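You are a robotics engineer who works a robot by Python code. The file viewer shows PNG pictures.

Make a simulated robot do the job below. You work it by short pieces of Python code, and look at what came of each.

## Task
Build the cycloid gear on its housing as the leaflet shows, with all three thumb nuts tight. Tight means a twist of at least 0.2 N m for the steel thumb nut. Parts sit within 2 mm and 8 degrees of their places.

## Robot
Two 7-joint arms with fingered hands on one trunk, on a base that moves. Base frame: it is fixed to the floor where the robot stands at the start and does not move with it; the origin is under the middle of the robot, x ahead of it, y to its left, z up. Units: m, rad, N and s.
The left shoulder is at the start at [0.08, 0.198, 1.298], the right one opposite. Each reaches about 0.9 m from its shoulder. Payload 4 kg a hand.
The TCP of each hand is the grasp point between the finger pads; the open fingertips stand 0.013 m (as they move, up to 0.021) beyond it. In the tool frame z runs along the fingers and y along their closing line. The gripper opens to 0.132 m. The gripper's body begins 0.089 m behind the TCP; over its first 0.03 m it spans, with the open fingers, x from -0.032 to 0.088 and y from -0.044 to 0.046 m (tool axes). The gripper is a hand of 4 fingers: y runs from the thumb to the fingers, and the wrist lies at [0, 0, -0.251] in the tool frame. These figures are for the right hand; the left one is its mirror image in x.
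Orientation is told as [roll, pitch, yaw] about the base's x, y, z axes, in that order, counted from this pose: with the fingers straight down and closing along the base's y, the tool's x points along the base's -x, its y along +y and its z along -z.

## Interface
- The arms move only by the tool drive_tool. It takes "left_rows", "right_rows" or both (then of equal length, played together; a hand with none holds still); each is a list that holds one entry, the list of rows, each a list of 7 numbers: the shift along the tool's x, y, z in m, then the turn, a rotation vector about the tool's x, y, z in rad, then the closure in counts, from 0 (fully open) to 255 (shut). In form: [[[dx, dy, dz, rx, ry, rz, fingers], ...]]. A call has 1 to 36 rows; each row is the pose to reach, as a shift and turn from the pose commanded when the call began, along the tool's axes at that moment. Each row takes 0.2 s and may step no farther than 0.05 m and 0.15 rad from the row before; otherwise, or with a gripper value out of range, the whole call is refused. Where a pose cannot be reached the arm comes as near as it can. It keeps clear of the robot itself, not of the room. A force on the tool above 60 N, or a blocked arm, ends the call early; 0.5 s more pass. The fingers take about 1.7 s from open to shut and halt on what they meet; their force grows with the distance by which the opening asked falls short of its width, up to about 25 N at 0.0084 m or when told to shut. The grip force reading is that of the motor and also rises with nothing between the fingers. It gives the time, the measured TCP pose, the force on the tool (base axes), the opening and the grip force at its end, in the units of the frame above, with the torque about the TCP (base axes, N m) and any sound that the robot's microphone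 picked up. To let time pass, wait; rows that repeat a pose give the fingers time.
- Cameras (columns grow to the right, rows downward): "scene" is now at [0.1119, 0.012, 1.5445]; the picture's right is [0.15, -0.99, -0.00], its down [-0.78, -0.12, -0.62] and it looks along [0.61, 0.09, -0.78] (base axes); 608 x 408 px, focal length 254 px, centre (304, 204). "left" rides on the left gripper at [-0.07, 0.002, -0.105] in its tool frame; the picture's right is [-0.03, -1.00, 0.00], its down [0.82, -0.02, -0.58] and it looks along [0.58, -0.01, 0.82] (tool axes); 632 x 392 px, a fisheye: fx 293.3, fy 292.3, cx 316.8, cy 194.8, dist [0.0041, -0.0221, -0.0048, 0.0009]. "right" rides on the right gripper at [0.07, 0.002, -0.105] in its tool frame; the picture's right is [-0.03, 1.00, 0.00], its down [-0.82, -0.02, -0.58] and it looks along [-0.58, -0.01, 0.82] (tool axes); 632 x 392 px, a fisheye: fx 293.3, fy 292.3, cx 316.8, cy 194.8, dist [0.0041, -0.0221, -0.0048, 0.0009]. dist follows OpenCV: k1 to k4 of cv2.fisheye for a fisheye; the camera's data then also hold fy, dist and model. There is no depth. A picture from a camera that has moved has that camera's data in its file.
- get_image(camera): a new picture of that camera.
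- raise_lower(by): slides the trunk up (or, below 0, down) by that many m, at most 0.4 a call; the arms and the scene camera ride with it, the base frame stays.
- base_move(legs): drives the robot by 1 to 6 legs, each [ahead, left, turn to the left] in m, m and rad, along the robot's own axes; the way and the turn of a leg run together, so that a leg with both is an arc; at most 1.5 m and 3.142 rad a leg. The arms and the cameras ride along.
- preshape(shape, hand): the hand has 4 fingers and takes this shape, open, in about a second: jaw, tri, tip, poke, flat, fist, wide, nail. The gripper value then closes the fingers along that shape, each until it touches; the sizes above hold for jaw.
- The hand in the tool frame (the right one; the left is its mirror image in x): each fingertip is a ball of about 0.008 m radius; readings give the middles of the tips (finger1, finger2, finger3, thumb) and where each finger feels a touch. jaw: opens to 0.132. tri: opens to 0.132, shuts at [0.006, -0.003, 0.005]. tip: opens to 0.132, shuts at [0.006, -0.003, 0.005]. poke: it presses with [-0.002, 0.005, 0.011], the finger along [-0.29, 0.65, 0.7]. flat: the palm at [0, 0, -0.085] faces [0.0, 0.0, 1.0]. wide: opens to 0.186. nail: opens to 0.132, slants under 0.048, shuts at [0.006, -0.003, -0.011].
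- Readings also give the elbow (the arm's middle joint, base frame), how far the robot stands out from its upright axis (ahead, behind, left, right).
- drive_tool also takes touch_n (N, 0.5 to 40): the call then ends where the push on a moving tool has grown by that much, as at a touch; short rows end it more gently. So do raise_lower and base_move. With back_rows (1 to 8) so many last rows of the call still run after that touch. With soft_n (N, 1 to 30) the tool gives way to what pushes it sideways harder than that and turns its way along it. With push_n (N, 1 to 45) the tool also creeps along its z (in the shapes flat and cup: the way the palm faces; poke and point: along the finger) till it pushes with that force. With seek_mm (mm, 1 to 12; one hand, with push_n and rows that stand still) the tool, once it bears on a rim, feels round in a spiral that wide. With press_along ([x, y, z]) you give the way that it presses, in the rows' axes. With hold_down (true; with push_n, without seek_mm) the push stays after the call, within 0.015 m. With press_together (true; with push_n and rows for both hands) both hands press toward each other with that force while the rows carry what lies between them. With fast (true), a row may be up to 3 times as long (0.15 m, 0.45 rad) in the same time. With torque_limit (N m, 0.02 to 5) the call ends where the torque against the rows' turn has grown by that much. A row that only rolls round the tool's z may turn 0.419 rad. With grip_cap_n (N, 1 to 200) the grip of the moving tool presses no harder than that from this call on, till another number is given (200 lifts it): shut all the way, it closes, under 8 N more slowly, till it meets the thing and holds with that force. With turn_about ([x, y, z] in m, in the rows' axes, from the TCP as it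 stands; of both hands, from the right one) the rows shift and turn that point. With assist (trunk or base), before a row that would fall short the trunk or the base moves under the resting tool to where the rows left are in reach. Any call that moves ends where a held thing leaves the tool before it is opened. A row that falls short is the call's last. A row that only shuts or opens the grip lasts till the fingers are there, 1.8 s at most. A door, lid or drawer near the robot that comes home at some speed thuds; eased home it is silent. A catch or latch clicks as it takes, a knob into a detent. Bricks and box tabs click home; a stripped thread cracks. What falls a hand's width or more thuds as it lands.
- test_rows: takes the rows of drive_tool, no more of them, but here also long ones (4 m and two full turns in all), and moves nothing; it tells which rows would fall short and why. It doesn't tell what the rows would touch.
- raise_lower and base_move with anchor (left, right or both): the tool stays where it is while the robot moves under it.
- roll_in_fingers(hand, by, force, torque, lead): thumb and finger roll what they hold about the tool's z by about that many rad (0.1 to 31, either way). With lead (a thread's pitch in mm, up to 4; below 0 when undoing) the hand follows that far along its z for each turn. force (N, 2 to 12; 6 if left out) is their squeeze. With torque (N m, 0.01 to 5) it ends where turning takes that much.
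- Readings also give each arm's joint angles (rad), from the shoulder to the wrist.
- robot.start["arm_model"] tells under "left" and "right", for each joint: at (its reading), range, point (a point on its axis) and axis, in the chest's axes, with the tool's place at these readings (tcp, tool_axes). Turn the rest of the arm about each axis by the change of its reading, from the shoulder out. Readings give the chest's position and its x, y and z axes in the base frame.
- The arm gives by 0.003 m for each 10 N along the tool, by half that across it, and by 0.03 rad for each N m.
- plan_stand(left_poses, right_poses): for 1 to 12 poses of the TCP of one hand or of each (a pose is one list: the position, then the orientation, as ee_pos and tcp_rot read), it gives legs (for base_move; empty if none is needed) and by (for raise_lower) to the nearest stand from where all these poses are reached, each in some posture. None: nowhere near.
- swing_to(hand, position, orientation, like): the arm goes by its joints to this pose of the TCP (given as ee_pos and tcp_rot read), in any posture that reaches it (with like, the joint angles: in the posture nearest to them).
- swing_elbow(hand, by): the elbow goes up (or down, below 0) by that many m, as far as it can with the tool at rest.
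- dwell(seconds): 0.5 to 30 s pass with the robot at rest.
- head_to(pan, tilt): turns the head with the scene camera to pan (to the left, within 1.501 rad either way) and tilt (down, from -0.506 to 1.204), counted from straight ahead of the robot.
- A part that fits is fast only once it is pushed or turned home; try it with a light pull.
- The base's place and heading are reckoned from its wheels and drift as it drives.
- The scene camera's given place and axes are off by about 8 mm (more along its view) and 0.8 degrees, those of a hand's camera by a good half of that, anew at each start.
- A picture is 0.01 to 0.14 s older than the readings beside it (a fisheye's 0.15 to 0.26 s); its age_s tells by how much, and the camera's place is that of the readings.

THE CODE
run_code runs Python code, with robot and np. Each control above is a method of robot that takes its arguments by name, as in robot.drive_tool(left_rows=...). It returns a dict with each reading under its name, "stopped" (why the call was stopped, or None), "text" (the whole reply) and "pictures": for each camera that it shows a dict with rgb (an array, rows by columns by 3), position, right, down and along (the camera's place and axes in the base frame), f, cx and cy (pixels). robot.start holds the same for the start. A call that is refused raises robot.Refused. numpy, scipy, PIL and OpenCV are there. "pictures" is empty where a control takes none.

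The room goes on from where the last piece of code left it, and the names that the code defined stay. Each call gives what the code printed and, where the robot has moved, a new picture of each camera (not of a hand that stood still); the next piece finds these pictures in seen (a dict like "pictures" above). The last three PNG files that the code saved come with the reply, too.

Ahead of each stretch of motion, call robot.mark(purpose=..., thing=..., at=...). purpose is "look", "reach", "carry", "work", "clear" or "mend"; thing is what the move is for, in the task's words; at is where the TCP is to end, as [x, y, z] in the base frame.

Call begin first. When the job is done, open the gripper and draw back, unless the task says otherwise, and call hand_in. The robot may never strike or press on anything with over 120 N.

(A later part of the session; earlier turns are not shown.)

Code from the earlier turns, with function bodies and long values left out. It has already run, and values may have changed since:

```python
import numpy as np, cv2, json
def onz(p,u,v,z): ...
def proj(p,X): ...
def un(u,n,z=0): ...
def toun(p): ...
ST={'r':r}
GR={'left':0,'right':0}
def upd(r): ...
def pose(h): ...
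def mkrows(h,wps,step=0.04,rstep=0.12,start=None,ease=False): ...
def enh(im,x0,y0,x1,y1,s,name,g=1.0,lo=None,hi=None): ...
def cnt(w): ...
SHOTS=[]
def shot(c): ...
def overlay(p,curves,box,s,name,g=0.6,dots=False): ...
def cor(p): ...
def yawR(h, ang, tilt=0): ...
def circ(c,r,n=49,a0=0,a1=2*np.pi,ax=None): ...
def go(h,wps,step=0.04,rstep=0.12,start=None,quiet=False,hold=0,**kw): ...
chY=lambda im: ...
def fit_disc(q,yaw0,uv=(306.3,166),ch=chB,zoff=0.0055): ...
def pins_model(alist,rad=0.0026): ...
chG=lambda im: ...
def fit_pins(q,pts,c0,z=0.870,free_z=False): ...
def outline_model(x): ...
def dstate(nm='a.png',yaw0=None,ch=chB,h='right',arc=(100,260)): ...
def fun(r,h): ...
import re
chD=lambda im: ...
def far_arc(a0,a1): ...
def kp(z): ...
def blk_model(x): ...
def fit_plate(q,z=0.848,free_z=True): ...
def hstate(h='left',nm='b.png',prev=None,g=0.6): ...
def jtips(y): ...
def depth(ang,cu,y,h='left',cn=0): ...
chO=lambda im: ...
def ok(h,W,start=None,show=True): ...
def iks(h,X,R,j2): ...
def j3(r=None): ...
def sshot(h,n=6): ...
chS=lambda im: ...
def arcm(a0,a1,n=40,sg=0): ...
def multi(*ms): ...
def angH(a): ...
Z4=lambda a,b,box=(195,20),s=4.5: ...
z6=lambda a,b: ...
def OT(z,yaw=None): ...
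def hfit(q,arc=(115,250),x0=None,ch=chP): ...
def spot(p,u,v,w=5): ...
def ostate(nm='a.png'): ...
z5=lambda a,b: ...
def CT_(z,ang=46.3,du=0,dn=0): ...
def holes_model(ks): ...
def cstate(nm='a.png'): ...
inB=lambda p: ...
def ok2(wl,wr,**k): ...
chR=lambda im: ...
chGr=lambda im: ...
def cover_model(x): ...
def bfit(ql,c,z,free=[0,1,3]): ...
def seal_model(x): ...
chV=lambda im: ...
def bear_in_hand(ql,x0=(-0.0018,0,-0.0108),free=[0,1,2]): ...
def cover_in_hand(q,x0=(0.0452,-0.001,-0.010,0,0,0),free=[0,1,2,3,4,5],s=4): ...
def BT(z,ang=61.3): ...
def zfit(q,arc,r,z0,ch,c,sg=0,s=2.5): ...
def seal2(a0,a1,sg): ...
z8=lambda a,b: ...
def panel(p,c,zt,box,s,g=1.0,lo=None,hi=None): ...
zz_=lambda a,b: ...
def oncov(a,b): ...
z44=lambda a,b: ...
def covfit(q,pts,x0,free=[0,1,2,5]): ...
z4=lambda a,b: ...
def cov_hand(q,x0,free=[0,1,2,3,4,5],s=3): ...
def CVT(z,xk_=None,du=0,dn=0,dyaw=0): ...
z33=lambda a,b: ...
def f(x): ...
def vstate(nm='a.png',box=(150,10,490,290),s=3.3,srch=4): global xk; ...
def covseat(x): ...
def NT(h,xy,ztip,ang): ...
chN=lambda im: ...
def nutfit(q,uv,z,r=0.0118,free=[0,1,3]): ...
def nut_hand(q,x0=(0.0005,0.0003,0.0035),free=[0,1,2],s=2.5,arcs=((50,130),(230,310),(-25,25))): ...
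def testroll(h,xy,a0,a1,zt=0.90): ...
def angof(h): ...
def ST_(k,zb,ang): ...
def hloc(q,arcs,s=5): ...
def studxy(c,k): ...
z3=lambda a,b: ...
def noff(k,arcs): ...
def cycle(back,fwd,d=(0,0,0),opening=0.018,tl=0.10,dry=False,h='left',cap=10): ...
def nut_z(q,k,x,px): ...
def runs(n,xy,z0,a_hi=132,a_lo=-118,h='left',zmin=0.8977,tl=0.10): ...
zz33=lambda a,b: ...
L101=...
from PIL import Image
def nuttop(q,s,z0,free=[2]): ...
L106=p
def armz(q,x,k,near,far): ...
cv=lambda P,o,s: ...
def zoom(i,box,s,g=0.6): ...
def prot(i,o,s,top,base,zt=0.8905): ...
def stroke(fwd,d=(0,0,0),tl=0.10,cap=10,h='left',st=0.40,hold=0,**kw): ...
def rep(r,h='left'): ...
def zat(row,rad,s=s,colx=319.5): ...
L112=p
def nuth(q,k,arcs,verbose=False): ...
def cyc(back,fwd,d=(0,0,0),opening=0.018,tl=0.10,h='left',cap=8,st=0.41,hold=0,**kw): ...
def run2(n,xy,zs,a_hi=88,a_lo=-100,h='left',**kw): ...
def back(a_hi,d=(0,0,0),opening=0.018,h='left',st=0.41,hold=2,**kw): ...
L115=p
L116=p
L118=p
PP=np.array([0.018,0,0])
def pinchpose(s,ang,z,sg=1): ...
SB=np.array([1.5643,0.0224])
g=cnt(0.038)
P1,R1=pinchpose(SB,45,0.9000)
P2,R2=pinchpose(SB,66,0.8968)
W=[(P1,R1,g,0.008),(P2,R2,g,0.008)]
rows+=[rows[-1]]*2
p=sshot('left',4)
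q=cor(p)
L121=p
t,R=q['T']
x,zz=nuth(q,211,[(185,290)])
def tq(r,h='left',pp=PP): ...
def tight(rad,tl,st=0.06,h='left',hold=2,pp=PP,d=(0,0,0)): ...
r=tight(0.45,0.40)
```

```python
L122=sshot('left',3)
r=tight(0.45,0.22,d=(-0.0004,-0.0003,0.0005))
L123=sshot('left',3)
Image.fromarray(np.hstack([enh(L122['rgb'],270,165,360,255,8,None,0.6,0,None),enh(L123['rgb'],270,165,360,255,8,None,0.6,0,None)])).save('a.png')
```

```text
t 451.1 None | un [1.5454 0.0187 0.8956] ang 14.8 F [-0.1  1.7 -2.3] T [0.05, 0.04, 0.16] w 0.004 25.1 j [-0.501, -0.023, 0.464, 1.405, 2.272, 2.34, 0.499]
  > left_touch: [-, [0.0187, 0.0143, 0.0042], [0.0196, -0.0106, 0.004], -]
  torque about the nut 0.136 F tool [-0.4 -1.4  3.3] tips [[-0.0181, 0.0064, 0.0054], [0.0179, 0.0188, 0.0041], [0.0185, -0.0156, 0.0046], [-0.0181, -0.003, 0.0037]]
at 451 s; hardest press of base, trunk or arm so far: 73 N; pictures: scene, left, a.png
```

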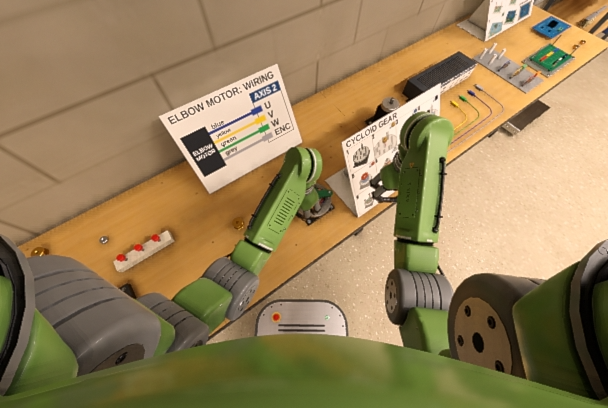

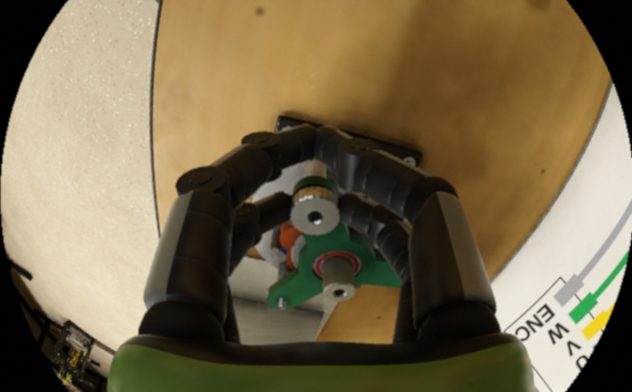

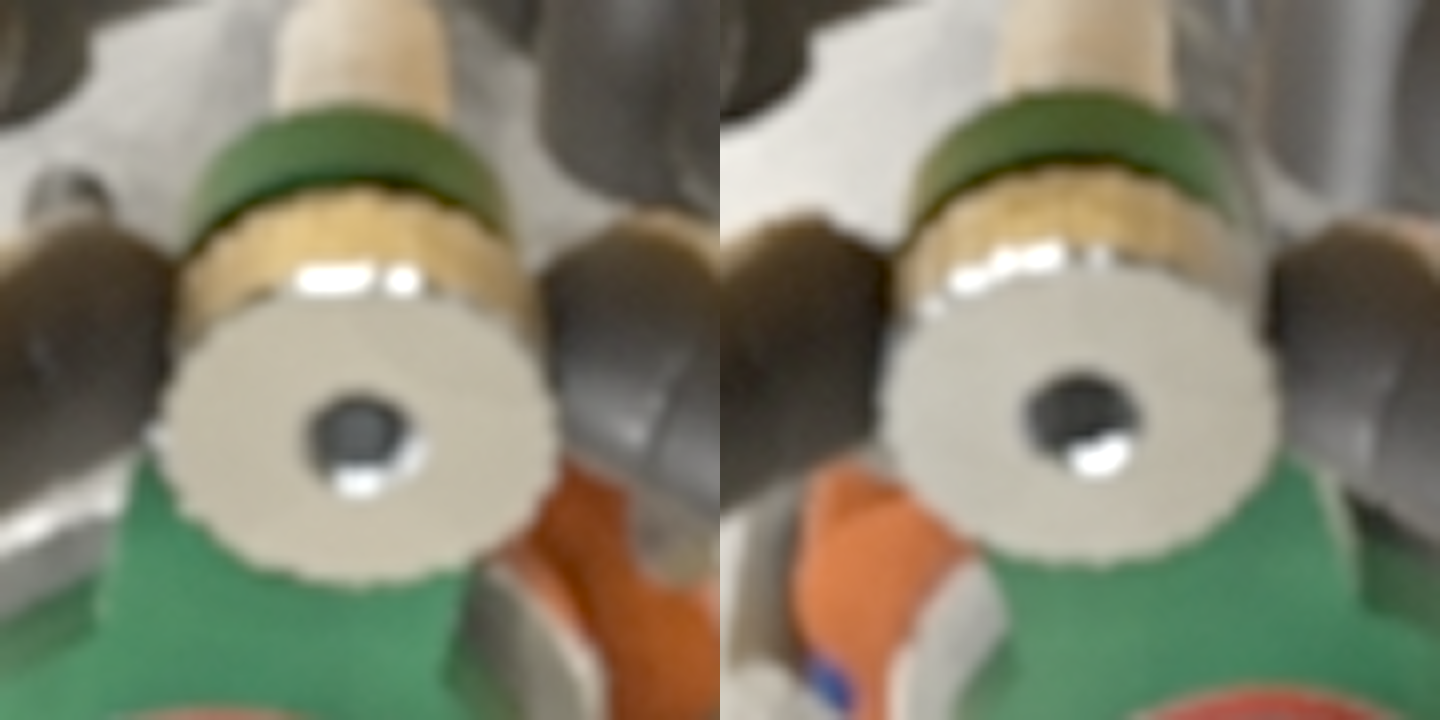

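```python
from scipy.ndimage import map_coordinates,gaussian_filter1d
import io,contextlib
def knurl(p,x0,plot=None):
    q=cor(p);t,R=q['T']
    with contextlib.redirect_stdout(io.StringIO()):
        xa,m=nut_hand(q,tuple(x0),free=[0,1],s=4,arcs=((-70,70),));xa,m=nut_hand(q,tuple(xa),free=[0,1],s=2,arcs=((-70,70),))
    c=toun(t+R@xa);a0=np.degrees(np.arctan2(*toun(R[:,0])[1::-1]))
    g=p['rgb'].astype(float);g=g[...,0]+g[...,2]
    out=[]
    for nm,ar,dz in (('far',np.arange(-60,61,1.),0),('near',np.arange(125,236,1.),-0.0078)):
        A=np.radians(ar+a0);prof=[]
        rs=np.arange(0.0118,0.0142,0.0002)
        for rr in rs:
            P=np.array([un(c[0]+rr*np.cos(a),c[1]+rr*np.sin(a),c[2]+dz) for a in A]);uv=proj(q,P)
            prof.append(map_coordinates(g,[uv[:,1],uv[:,0]],order=3))
        s=np.mean(prof,0);s=s-gaussian_filter1d(s,9);out.append((ar+a0,s))
    return a0,xa,out
res=[knurl(p,(0.018,0.0013,0.0)) for p in (L121,L122,L123)]
for a0,xa,out in res:
    print('ang',round(a0,1),xa.round(4))
    for A,s in out:
        w=np.hanning(len(s));ns=np.arange(14,41);F=np.array([(w*s*np.exp(-1j*n*np.radians(A))).sum() for n in ns])/w.sum()
        k=np.abs(F).argmax();print('   best n',ns[k],'amp',round(abs(F[k]),1),' phase(deg of nut) for n=20,24:',[round(-np.degrees(np.angle(F[n-14]))/n%(360/n),1) for n in (20,24)],[round(abs(F[n-14]),1) for n in (18,20,22,24,26,28)])
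```

```text
ang 66.2 [0.0184 0.0005 0.    ]
   best n 17 amp 4.3  phase(deg of nut) for n=20,24: [np.float64(2.6), np.float64(10.1)] [np.float64(4.1), np.float64(3.1), np.float64(2.5), np.float64(2.8), np.float64(2.8), np.float64(2.5)]
   best n 23 amp 4.7  phase(deg of nut) for n=20,24: [np.float64(12.6), np.float64(6.8)] [np.float64(1.8), np.float64(2.7), np.float64(4.2), np.float64(4.7), np.float64(3.2), np.float64(1.1)]
ang 40.8 [0.0218 0.0011 0.    ]
   best n 24 amp 3.8  phase(deg of nut) for n=20,24: [np.float64(3.2), np.float64(10.8)] [np.float64(1.7), np.float64(0.1), np.float64(2.5), np.float64(3.8), np.float64(3.2), np.float64(1.3)]
   best n 24 amp 4.3  phase(deg of nut) for n=20,24: [np.float64(7.6), np.float64(12.1)] [np.float64(1.8), np.float64(2.5), np.float64(3.8), np.float64(4.3), np.float64(3.1), np.float64(1.3)]
ang 14.8 [0.0198 0.0012 0.    ]
   best n 25 amp 2.8  phase(deg of nut) for n=20,24: [np.float64(2.9), np.float64(7.7)] [np.float64(1.3), np.float64(1.2), np.float64(1.6), np.float64(2.7), np.float64(2.7), np.float64(1.7)]
   best n 24 amp 3.1  phase(deg of nut) for n=20,24: [np.float64(7.9), np.float64(7.4)] [np.float64(1.3), np.float64(1.6), np.float64(2.7), np.float64(3.1), np.float64(2.2), np.float64(0.8)]
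at 451 s; hardest press of base, trunk or arm so far: 73 N; pictures: none, as the robot has not moved
```

```python
r=tight(0.2,0.13,st=0.05,hold=0)
print([l for l in r['text'].split('\n') if 'torque' in l])
L124=sshot('left',3)
def kph(p,x0=(0.019,0.001,0.0)):
    a0,xa,out=knurl(p,x0);ph=[]
    for A,s in out:
        w=np.hanning(len(s));F=(w*s*np.exp(-1j*24*np.radians(A))).sum()/w.sum();ph.append(F)
    print('ang',round(a0,1),'phase',[round(-np.degrees(np.angle(F))/24%15,1) for F in ph],'amp',[round(abs(F),1) for F in ph])
kph(L124)
```

```text
t 452.4 stopped in row 4 (left hand): the torque grew by the amount asked; the commanded pose is now the measured one | un [1.5436 0.021  0.897 ] ang 6.9 F [-3.7  0.6 -1.5] T [0.03, 0.03, 0.1] w 0.004 25.0 j [-0.494, -0.028, 0.482, 1.388, 2.272, 2.339, 0.356]
  > left_touch: [-, [0.0199, 0.0142, 0.0042], [0.0189, -0.0115, 0.005], -]
  torque about the nut 0.081 F tool [-3.6 -1.1  1.5] tips [[-0.0181, 0.0064, 0.0054], [0.0179, 0.0188, 0.0041], [0.0185, -0.0156, 0.0046], [-0.0181, -0.003, 0.0037]]
['left_ft_torque: [0.03, 0.03, 0.1]', 'right_ft_torque: [-0.02, 0.01, 0.0]', 'stopped in row 4 (left hand): the torque grew by the amount asked; the commanded pose is now the measured one']
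ang 6.9 phase [np.float64(4.4), np.float64(4.0)] amp [np.float64(2.2), np.float64(3.7)]
at 452 s; hardest press of base, trunk or arm so far: 73 N; pictures: scene, left
```

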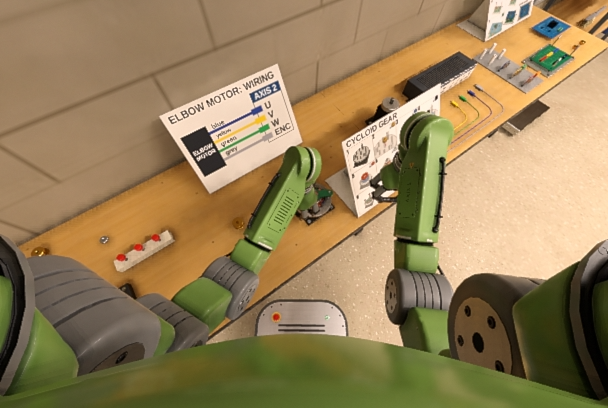

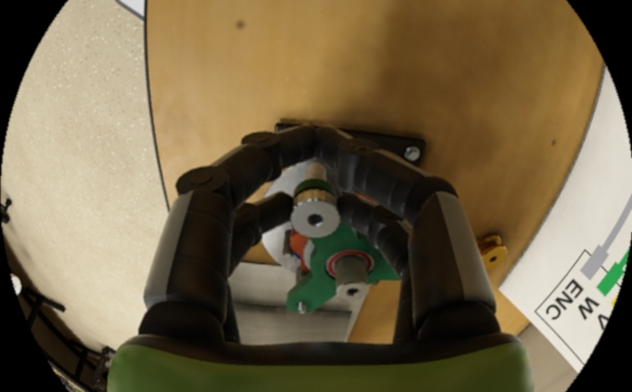

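```python
def repinch(s,ang,z,sg=1,op=0.034,h='left'):
    g=cnt(op);a0=angof(h);n=max(1,int(np.ceil(abs(ang-a0)/8)))
    GR[h]=g
    W=[pinchpose(s,a0+(ang-a0)*i/n,z,sg)+(g,) for i in range(1,n+1)]
    rows=[[0,0,0,0,0,0,g]]+mkrows(h,W,0.02,0.149);rows+=[rows[-1][:6]+[255.]]*2
    r=upd(robot.drive_tool(**{h+'_rows':[rows]},grip_cap_n=200));GR[h]=255.;rep(r,h);tq(r,h,PP*sg);return r
r=repinch(np.array([1.5643,0.0230]),52,0.8968)
L125=sshot('left',3);kph(L125)
r=tight(0.78,0.30,st=0.06,hold=0)
L126=sshot('left',3);kph(L126)
```

```text
t 457.5 None | un [1.5545 0.009  0.8964] ang 51.6 F [-1.1  0.6 -2.1] T [-0.13, 0.01, -0.1] w 0.0034 24.6 j [-0.529, 0.026, 0.38, 1.45, 2.269, 2.351, 1.164]
  > left_touch: [-, [0.0201, 0.0139, 0.0095], [0.0173, -0.0139, 0.0049], -]
  torque about the nut -0.105 F tool [ 0.7 -0.3  0.6] tips [[-0.0181, 0.0064, 0.0054], [0.0182, 0.0167, 0.0052], [0.0184, -0.0179, 0.005], [-0.0181, -0.003, 0.0037]]
ang 51.6 phase [np.float64(4.4), np.float64(4.4)] amp [np.float64(1.3), np.float64(2.6)]
t 461.8 stopped in row 14 (left hand): the torque grew by the amount asked; the commanded pose is now the measured one | un [1.5513 0.019  0.8966] ang 13.6 F [ 4.2  1.  -1.2] T [0.12, 0.06, 0.26] w 0.0035 25.4 j [-0.508, -0.009, 0.463, 1.395, 2.274, 2.334, 0.489]
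  > left_touch: [-, [0.0174, 0.0122, 0.0047], [0.0194, -0.0144, 0.0083], -]
  torque about the nut 0.26 F tool [4.3 0.  1.2] tips [[-0.0181, 0.0064, 0.0054], [0.0178, 0.0159, 0.0036], [0.0173, -0.0174, 0.004], [-0.0181, -0.003, 0.0037]]
ang 13.6 phase [np.float64(2.1), np.float64(1.6)] amp [np.float64(3.2), np.float64(2.2)]
at 462 s; hardest press of base, trunk or arm so far: 73 N; pictures: scene, left
```

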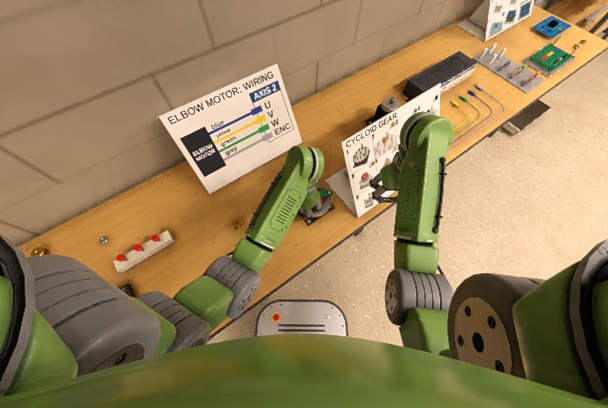

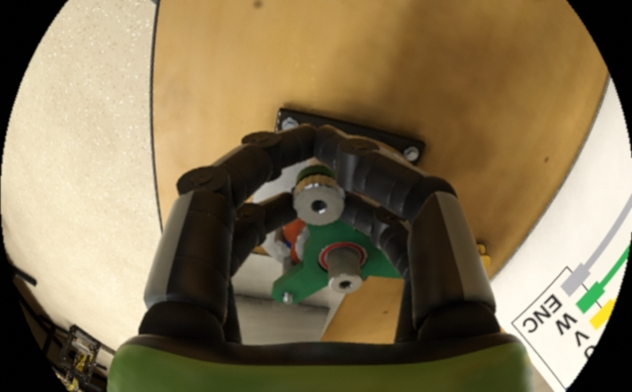

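```python
SB=np.array([1.5643,0.0226])
robot.mark(purpose='work',thing='thumb nut (tighten)',at=[float(a) for a in un(*SB,0.8972)])
g1=cnt(0.036);g2=cnt(0.019);GR['left']=g1
W=[(un(*(SB-0.006*np.array([1,0.1])),0.9005),yawR('left',0),g1,0.008),(un(*SB,0.9005),yawR('left',-22),g2,0.008),(un(*SB,0.8995),yawR('left',-38),g2,0.008)]
rows=[[0,0,0,0,0,0,g1]]+mkrows('left',W,0.008,0.14);rows+=[rows[-1]]
r=upd(robot.drive_tool(left_rows=[rows],touch_n=8));GR['left']=g2;rep(r)
p=sshot('left',3);q=cor(p);L127=p;t,R=q['T']
with contextlib.redirect_stdout(io.StringIO()): xa,m=nut_hand(q,(0,0,toun(t)[2]-0.8950),free=[0,1],s=4)
print('nut in tool',xa.round(4),'un offset',toun(R@xa).round(4))
```

```text
t 465.5 None | un [1.5628 0.0234 0.8998] ang -38.8 F [-0.3 -0.   0. ] T [0.01, -0.02, -0.02] w 0.0199 0.0 j [-0.51, -0.012, 0.559, 1.278, 2.307, 2.288, -0.389]
nut in tool [0.0019 0.     0.0044] un offset [ 0.0015 -0.0012 -0.0044]
at 465 s; hardest press of base, trunk or arm so far: 73 N; pictures: scene, left
```

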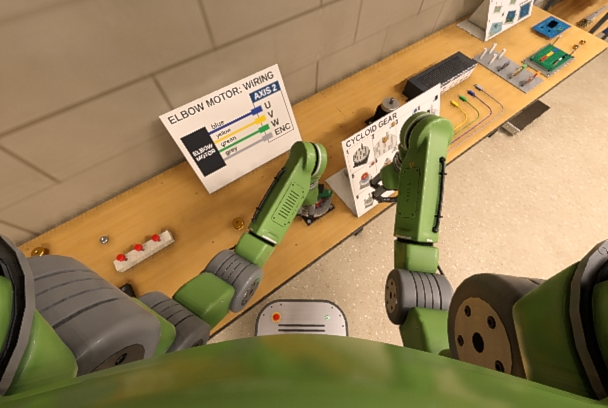

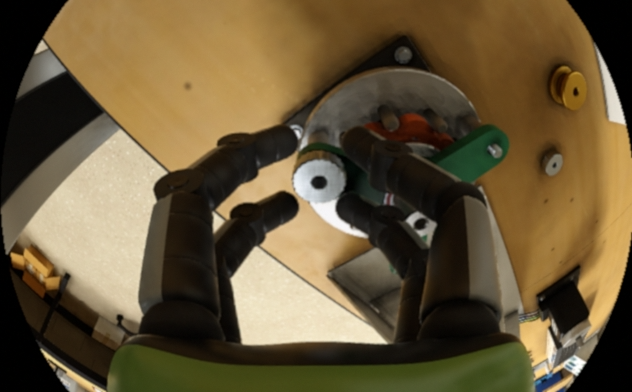

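```python
t,R=pose('left');v1=[float(a) for a in R.T@un(0.0011,-0.0009,-0.001)];v2=[float(a) for a in R.T@un(0.0011,-0.0009,-0.0024)]
rows=[v1+[0,0,0,cnt(0.010)],v2+[0,0,0,cnt(0.010)],v2+[0,0,0,255.],v2+[0,0,0,255.]]
r=upd(robot.drive_tool(left_rows=[rows],grip_cap_n=200,touch_n=15));GR['left']=255.;rep(r);tq(r,pp=np.zeros(3))
if not r['stopped']:
    r=tight(0.72,0.28,st=0.09,hold=0,pp=np.zeros(3))
```

```text
t 467.0 None | un [1.5654 0.0233 0.9001] ang -38.6 F [-0.4  1.2  3.9] T [0.01, 0.0, -0.01] w 0.0001 15.2 j [-0.513, -0.005, 0.552, 1.272, 2.313, 2.279, -0.38]
  > left_touch: [[-0.0128, 0.0027, 0.0053], [0.0131, 0.0039, 0.0054], [0.0143, -0.0037, 0.0086], -]
  torque about the nut -0.01 F tool [-0.9 -0.  -1.1] tips [[-0.0184, 0.0051, 0.0052], [0.0179, 0.0071, 0.0054], [0.0177, -0.0052, 0.0052], [-0.0195, -0.0082, 0.0048]]
t 469.1 None | un [1.5637 0.0229 0.8984] ang -79.9 F [-1.6  1.6 -0.2] T [0.05, -0.01, 0.07] w 0.0001 25.0 j [-0.511, -0.045, 0.635, 1.206, 2.339, 2.244, -1.079]
  torque about the nut 0.07 F tool [-1.8  1.3  0.2] tips [[-0.018, 0.0029, 0.0038], [0.0175, 0.0035, 0.0041], [0.0182, -0.003, 0.0044], [-0.0187, -0.0033, 0.0042]]
at 469 s; hardest press of base, trunk or arm so far: 73 N; pictures: scene, left
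```

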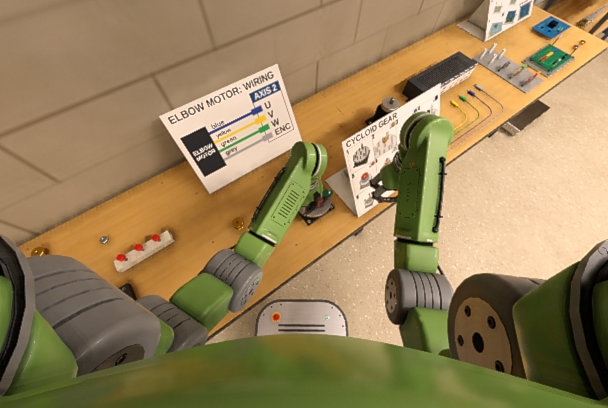

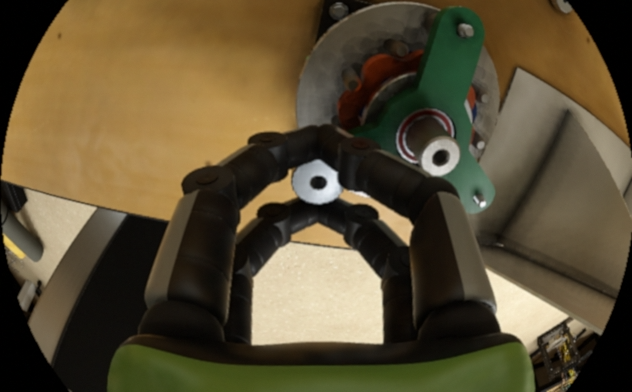

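```python
def zc(p,P,half=32,s=9,g=0.5):
    q=cor(p);c=proj(q,P)[0];x0=int(round(c[0]))-half;y0=int(round(c[1]))-half
    x0=max(0,min(632-2*half,x0));y0=max(0,min(392-2*half,y0))
    return enh(p['rgb'],x0,y0,x0+2*half,y0+2*half,s,None,g,0,None)
C=un(1.6122,0.0515,0.884)
A=[zc(p,C,34,8) for p in (SHOTS[116],SHOTS[126],SHOTS[127])];B=[zc(p,C,34,8) for p in (L115,L121,L122)]
Image.fromarray(np.vstack([np.hstack(A),np.hstack(B)])).save('a.png')
S9=un(1.611,0.1075,0.886);S3=un(1.661,0.0245,0.886)
A=[zc(p,S9,20,10) for p in (SHOTS[116],L106,L115,L127)];B=[zc(p,S3,20,10) for p in (SHOTS[129],L112,L116,L118)]
Image.fromarray(np.vstack([np.hstack(A),np.hstack(B)])).save('b.png')
```

```text
at 469 s; hardest press of base, trunk or arm so far: 73 N; pictures: a.png, b.png
```

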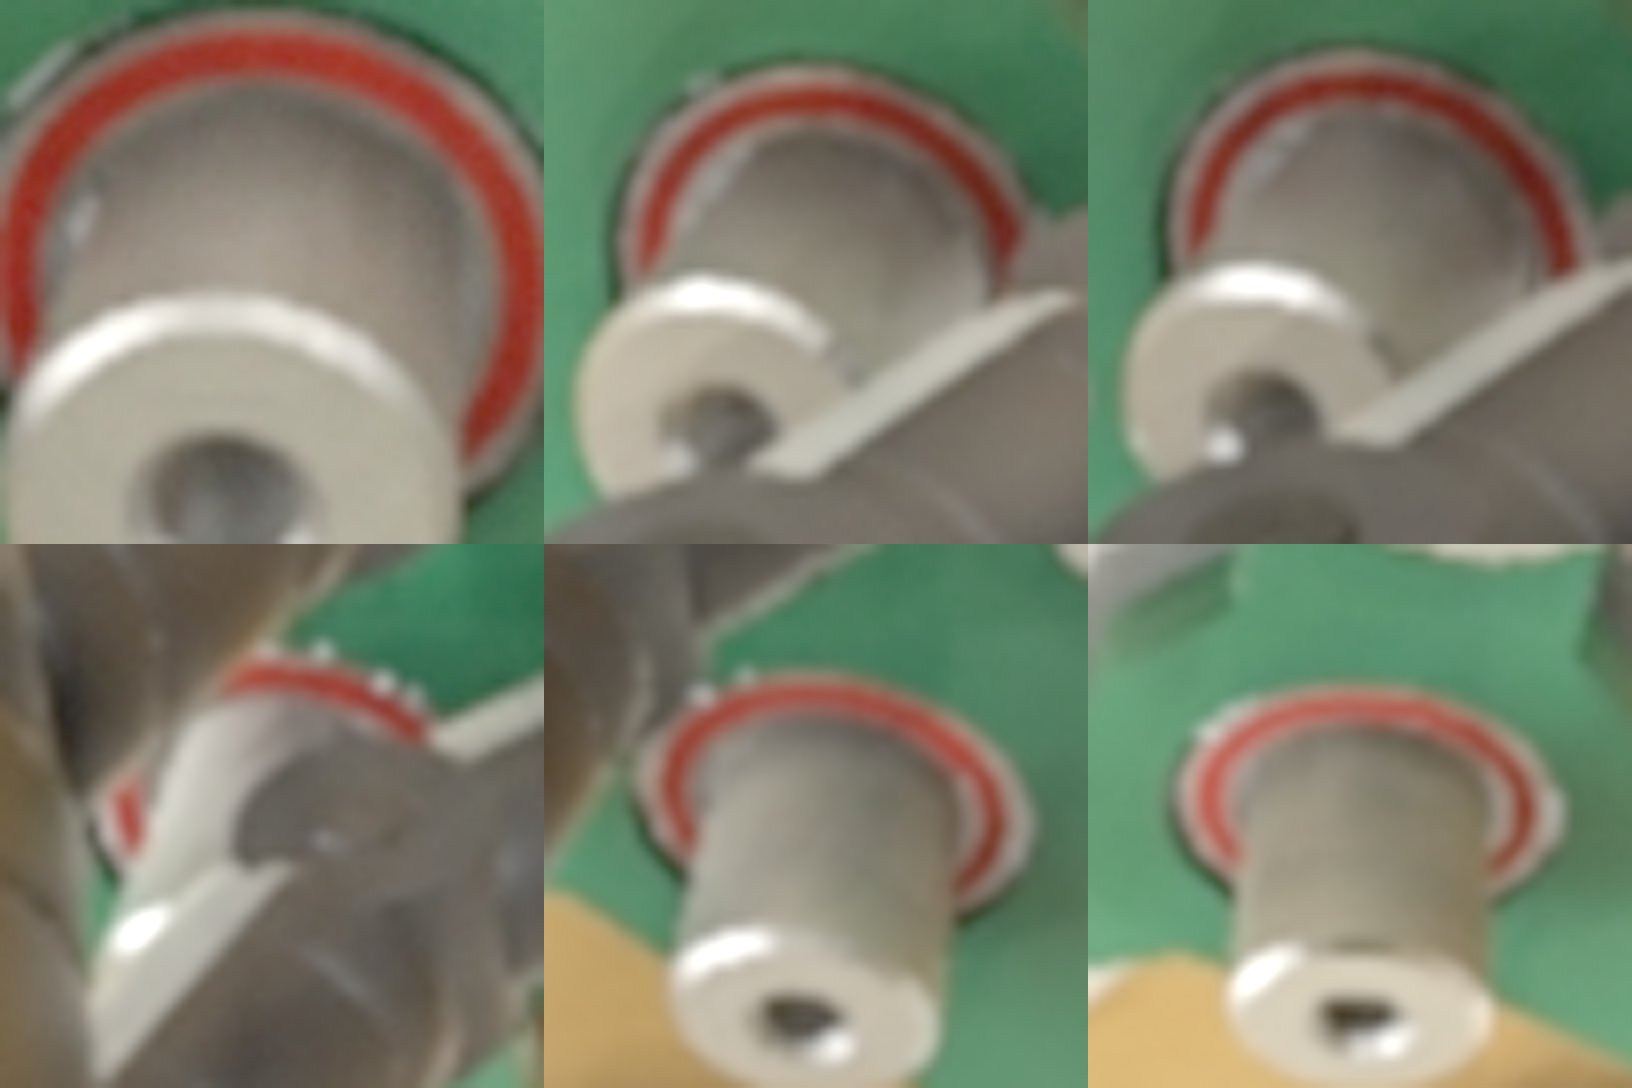

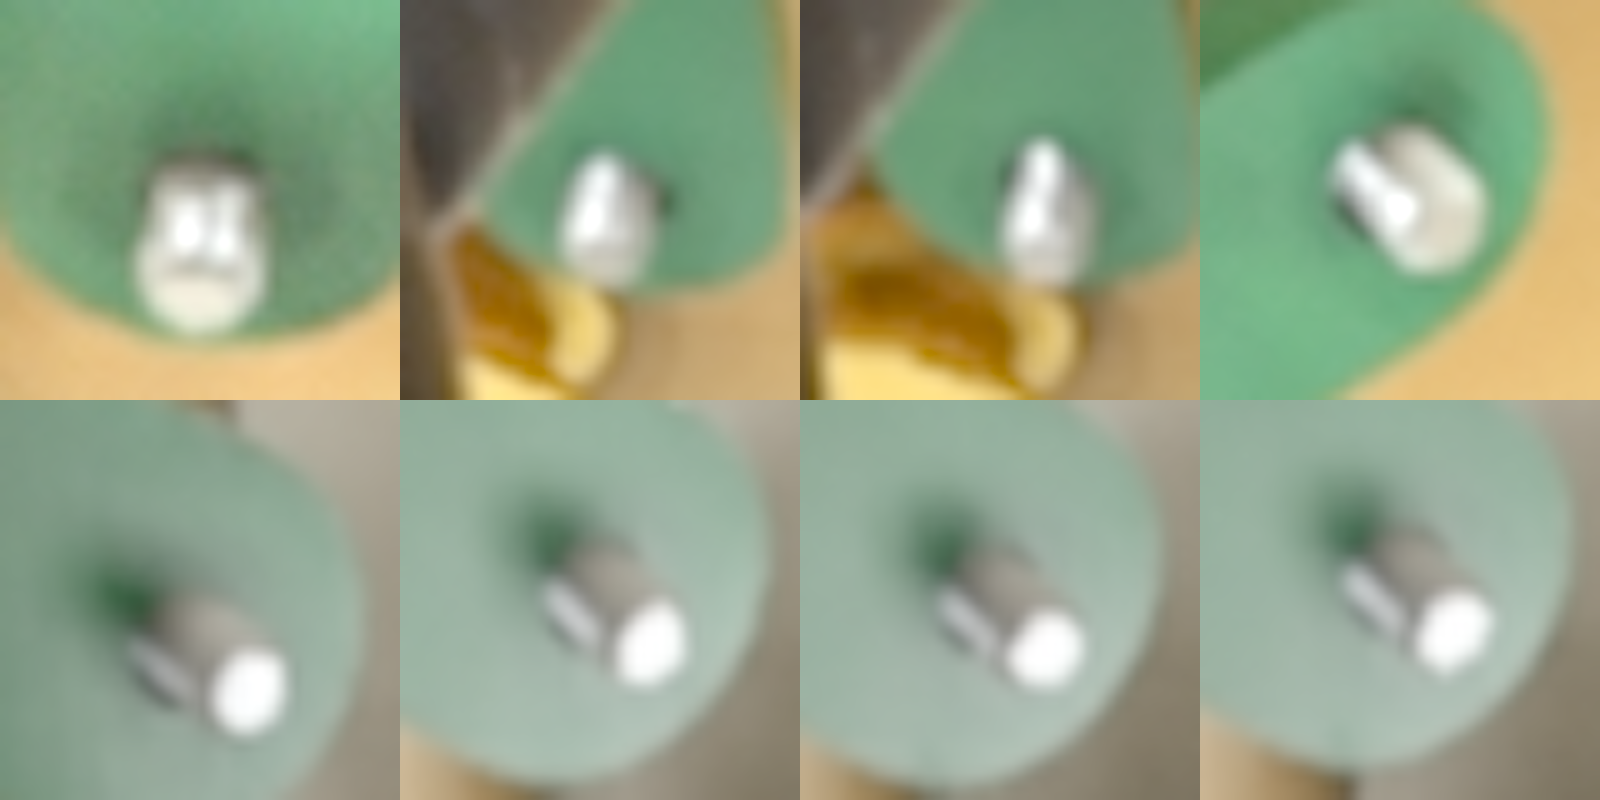

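```python
print(ST['r']['chest position'],ST['r']['trunk travel left (down, up)'],toun(pose('right')[0]),angof('right'))
NA=np.array([0.955,0.337])
def pathA(zt):
    g=cnt(0.02)
    return [(un(1.560,0.024,0.935),yawR('left',-75),g,0.02),(un(1.44,0.09,max(zt,0.97)),yawR('left',-40),g),(un(1.30,0.17,max(zt,0.99)),yawR('left',5),g),(un(1.13,0.25,max(zt,0.99)),yawR('left',55),g),(un(*NA,zt),yawR('left',100),g)]
for dz in (0.06,0.09,0.12,0.15):
    W=pathA(0.99)+[(un(*NA,0.814+dz),None,None,0.05)]
    rows=mkrows('left',W,0.05,0.149);print(dz,len(rows),robot.test_rows(left_rows=[rows])['text'].split('\n')[0][:260])
ps=shot('scene');print(toun(onz(ps,102,239,0.81)))
Image.fromarray(enh(ps['rgb'],0,180,220,330,5,None,0.8,0,None)).save('a.png')
```

```text
[1.0442, -0.8456, 1.4038] [-0.813, 0.027] [ 1.7408 -0.1184  1.0007] 57.975326794666245
0.06 28 every row is in reach
0.09 27 every row is in reach
0.12 27 every row is in reach
0.15 26 every row is in reach
[0.9529 0.3694 0.81  ]
at 469 s; hardest press of base, trunk or arm so far: 73 N; pictures: scene, a.png
```

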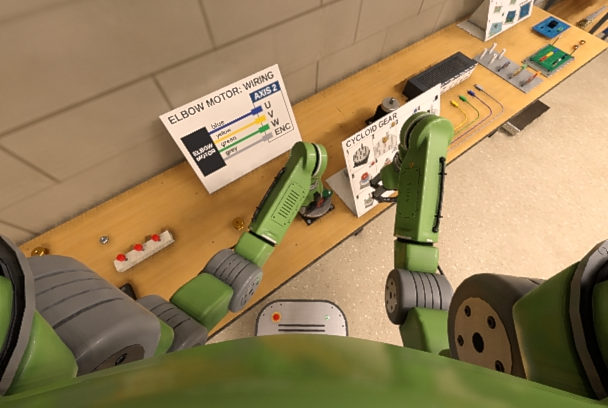

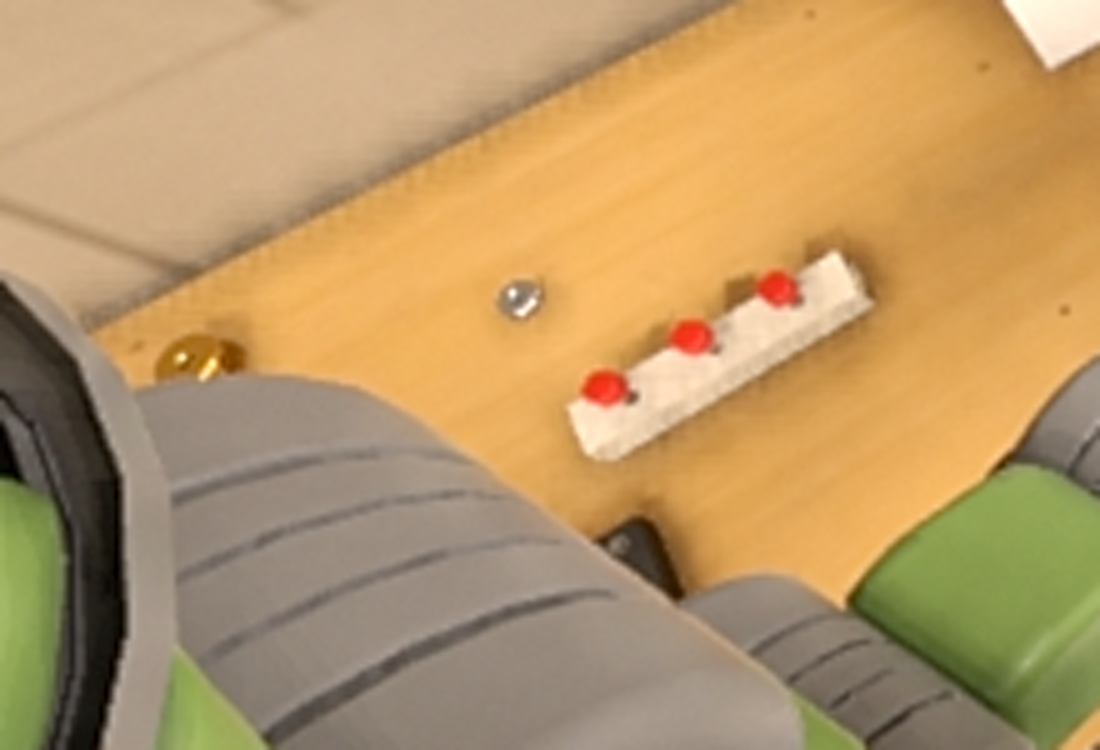

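```python
for NAt in (NA,NA+[0,0.02]):
  for dz in (0.0,0.02,0.04,0.06,0.08):
    W=pathA(0.99)+[(un(*NAt,0.812+dz),None,None,0.05)]
    rows=mkrows('left',W,0.05,0.149);print(NAt,dz,len(rows),robot.test_rows(left_rows=[rows])['text'].split('\n')[0][:260])
for p in (L115,L106,L101):
    q=cor(p);print(angof('left'),[toun(onz(q,*uv,0.808)) for uv in {id(L115):[(605,276)],id(L106):[(591,287)],id(L101):[(558,309.5)]}[id(p)]])
```

```text
[0.955 0.337] 0.0 29 every row is in reach
[0.955 0.337] 0.02 29 every row is in reach
[0.955 0.337] 0.04 28 every row is in reach
[0.955 0.337] 0.06 28 every row is in reach
[0.955 0.337] 0.08 27 every row is in reach
[0.955 0.357] 0.0 29 left hand would fall short: row 29 (row 29: the arm is stretched; short by 0.021 m and 0.0 rad; the last pose is in reach with the trunk moved by -0.15 m; with assist the robot looks for a place from which the rows are in reach)
[0.955 0.357] 0.02 29 every row is in reach
[0.955 0.357] 0.04 28 every row is in reach
[0.955 0.357] 0.06 28 every row is in reach
[0.955 0.357] 0.08 28 every row is in reach
-79.91227526321826 [array([0.925 , 0.3182, 0.808 ])]
-79.91227526321826 [array([0.9517, 0.332 , 0.808 ])]
-79.91227526321826 [array([0.9478, 0.3355, 0.808 ])]
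at 469 s; hardest press of base, trunk or arm so far: 73 N; pictures: scene
```

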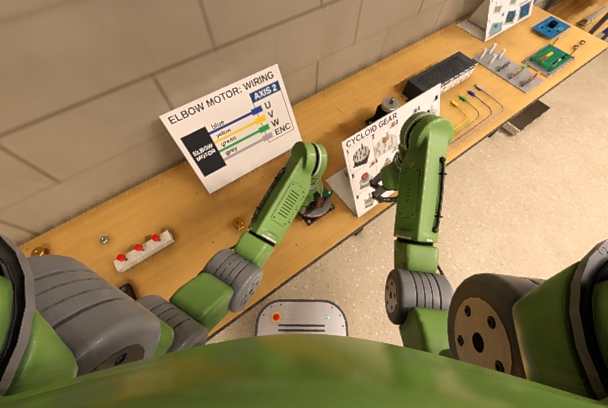

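```python
NA=np.array([0.952,0.335]);g=cnt(0.02)
robot.mark(purpose='reach',thing='second thumb nut',at=[float(a) for a in un(*NA,0.815)])
GR['left']=g
W=[(un(1.5630,0.0232,0.915),yawR('left',-80),g,0.02),(un(1.545,0.032,0.94),yawR('left',-72),g,0.04),(un(1.44,0.09,0.96),yawR('left',-40),g),(un(1.30,0.17,0.965),yawR('left',5),g),(un(1.13,0.25,0.96),yawR('left',55),g),(un(1.0,0.31,0.935),yawR('left',90),g),(un(*NA,0.91),yawR('left',100),g)]
rows=[[0,0,0,0,0,0,g]]+mkrows('left',W,0.045,0.145)
tx=robot.test_rows(left_rows=[rows])['text'].split('\n')[0];print(len(rows),tx)
if 'every row' in tx:
    r=upd(robot.drive_tool(left_rows=[rows],grip_cap_n=10));rep(r)
    if not r['stopped']:
        r=upd(robot.raise_lower(by=-0.065));rep(r);print(r['chest position'])
```

```text
27 every row is in reach
t 475.6 None | un [0.9505 0.335  0.9065] ang 100.2 F [-0.2  0.1  0.5] T [-0.03, -0.02, -0.01] w 0.0196 0.0 j [1.049, 0.637, 0.106, 0.906, 2.47, 2.032, 0.63]
t 476.9 None | un [0.9502 0.3332 0.842 ] ang 100.2 F [ 1.1 -0.6 -0.5] T [0.0, 0.0, -0.02] w 0.0196 0.2 j [1.047, 0.63, 0.108, 0.923, 2.459, 2.042, 0.627]
[1.0423, -0.8439, 1.3392]
at 477 s; hardest press of base, trunk or arm so far: 73 N; pictures: scene, right, left
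```

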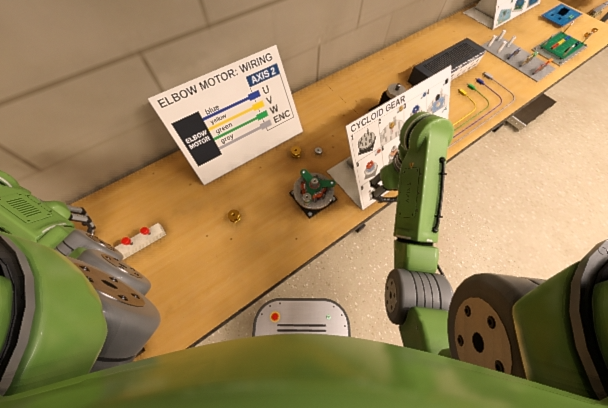

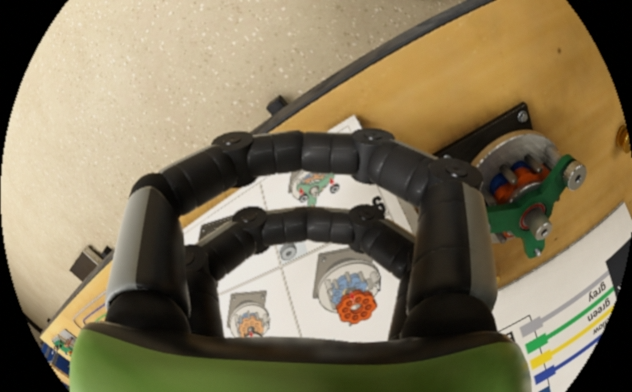

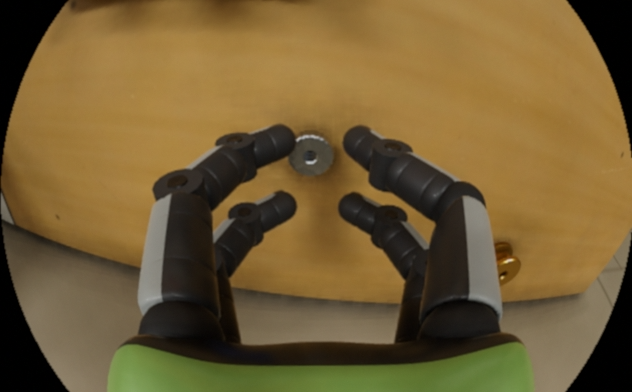

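```python
p=sshot('left',4);q=cor(p);LA1=p;x=nutfit(q,(310.5,156.5),0.810);print(toun(q['T'][0]))
pr=sshot('right',6);RA1=pr
Image.fromarray(enh(pr['rgb'],470,115,600,270,7,None,0.6,0,None)).save('a.png')
Image.fromarray(enh(pr['rgb'],220,160,400,345,6,None,0.8,0,None)[::-1,::-1].copy()).save('b.png')
overlay(q,[proj(q,circ(un(*x[:3]),x[3]))],(270,115,350,195),8,'c.png',dots=True)
```

```text
n 53 / 60 med 0.134
nut [0.9547 0.3366 0.81   0.0129] hole [0.9542 0.337  0.81  ] tool [0.0028 0.0044 0.0317]
[0.9508 0.3331 0.8417]
at 477 s; hardest press of base, trunk or arm so far: 73 N; pictures: a.png, b.png, c.png
```

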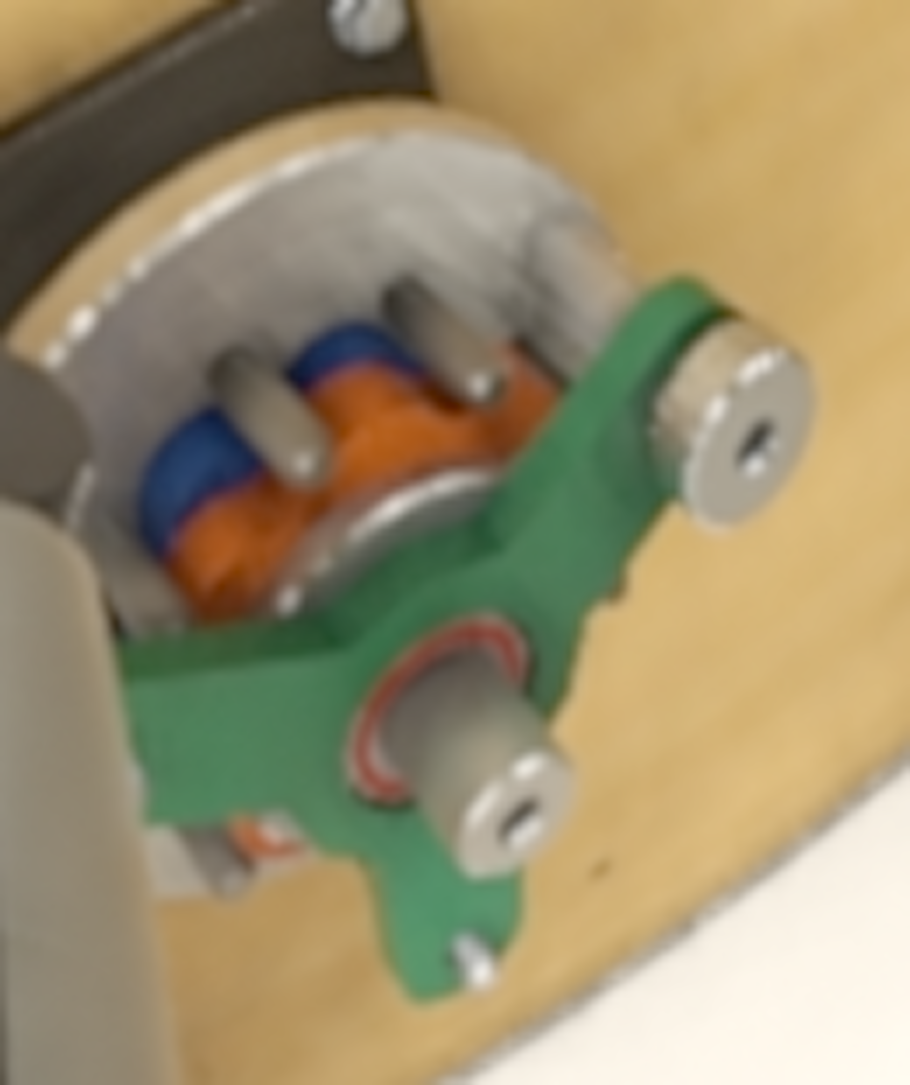

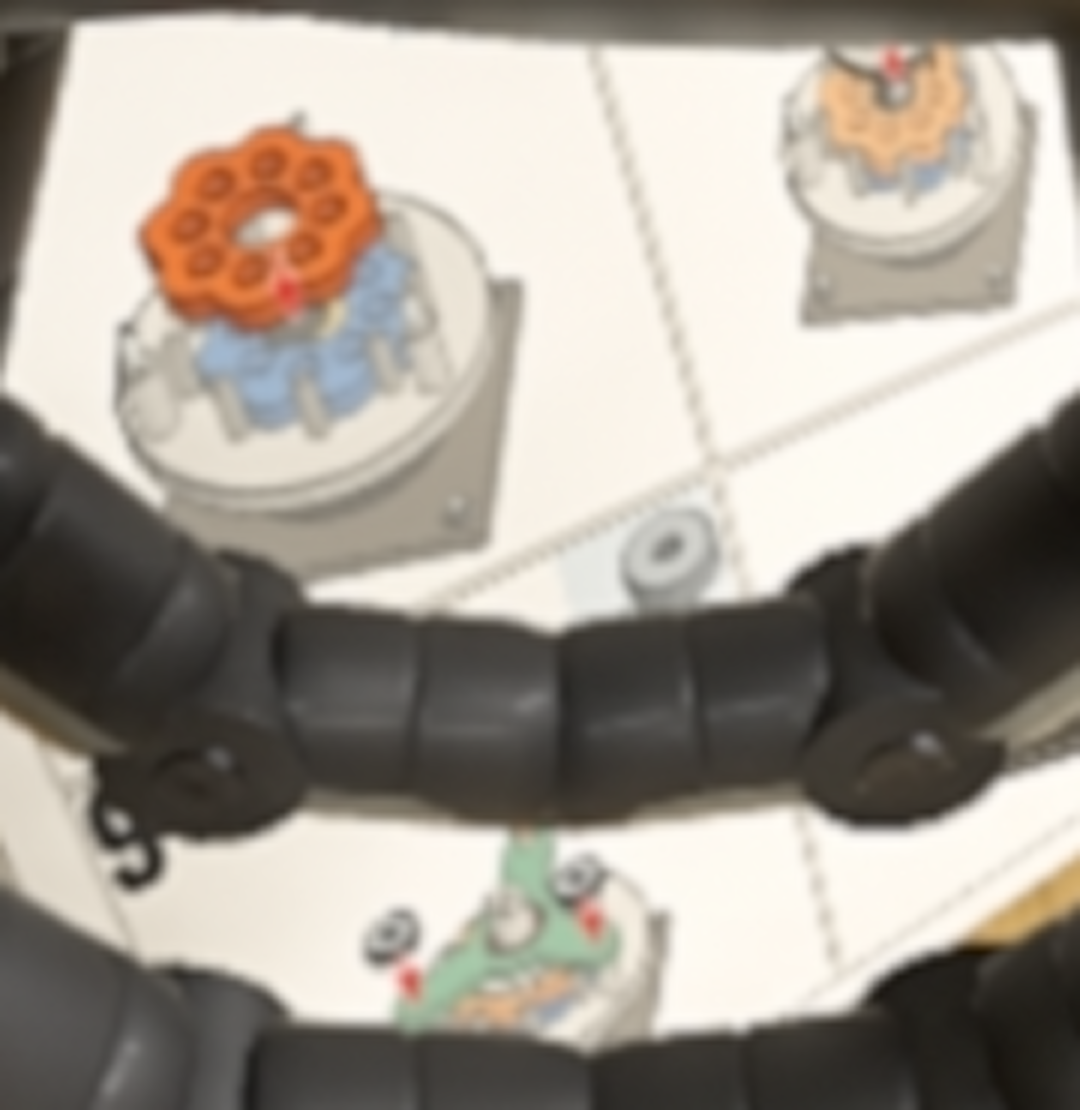

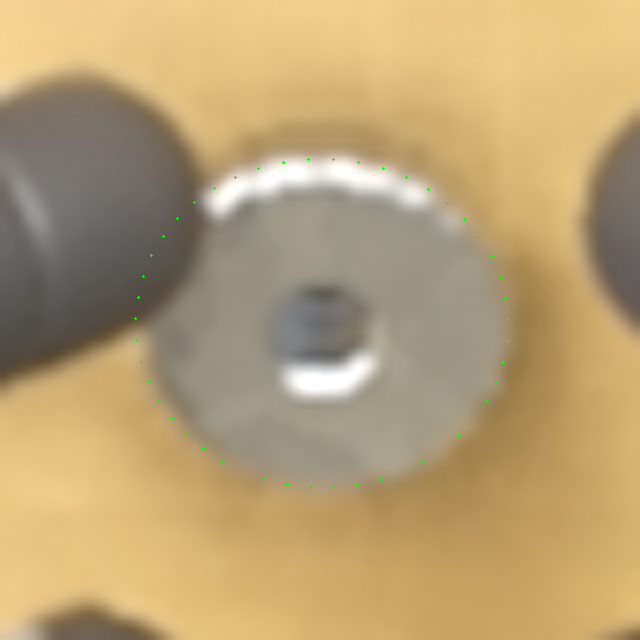

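```python
NA=np.array([0.9545,0.3368])
W=[(un(*NA,0.828),yawR('left',100),None,0.01),(un(*NA,0.8175),None,None,0.006)]
if ok('left',W):
    r=go('left',W,hold=2,touch_n=4)
    p=sshot('left',3);q=cor(p);t,R=q['T'];c=proj(q,un(*NA,0.810))[0];print(c);x=nutfit(q,c,0.810,r=0.0129,free=[0,1])
    overlay(q,[proj(q,circ(un(*x[:3]),x[3]))],(250,115,390,240),6,'c.png',dots=True)
```

```text
4 every row is in reach
t 479.2 stopped None
  left pos [1.0104, -0.088, 0.8176] un [0.9565 0.3373 0.8176] rot [0.001, -0.002, -1.819] F [0.5, -0.2, 0.4] T [-0.01, -0.01, -0.01] w 0.0196 gf 0.2
  > left_mean force: [0.11, 0.14, 0.17]
  > right_mean force: [-0.07, -0.22, -0.11]
  > left joints allow a turn about the tool's z of: [3.665, -2.269]
  > hardest press of base, trunk or arm so far: 73 N
  > stops so far: 2, the hardest at 62 N
[323.2289 175.8224]
n 57 / 60 med 0.251
nut [0.9562 0.3364 0.81   0.0129] hole [0.9545 0.3368 0.81  ] tool [ 0.0001 -0.0009  0.0073]
at 479 s; hardest press of base, trunk or arm so far: 73 N; pictures: scene, left, c.png
```

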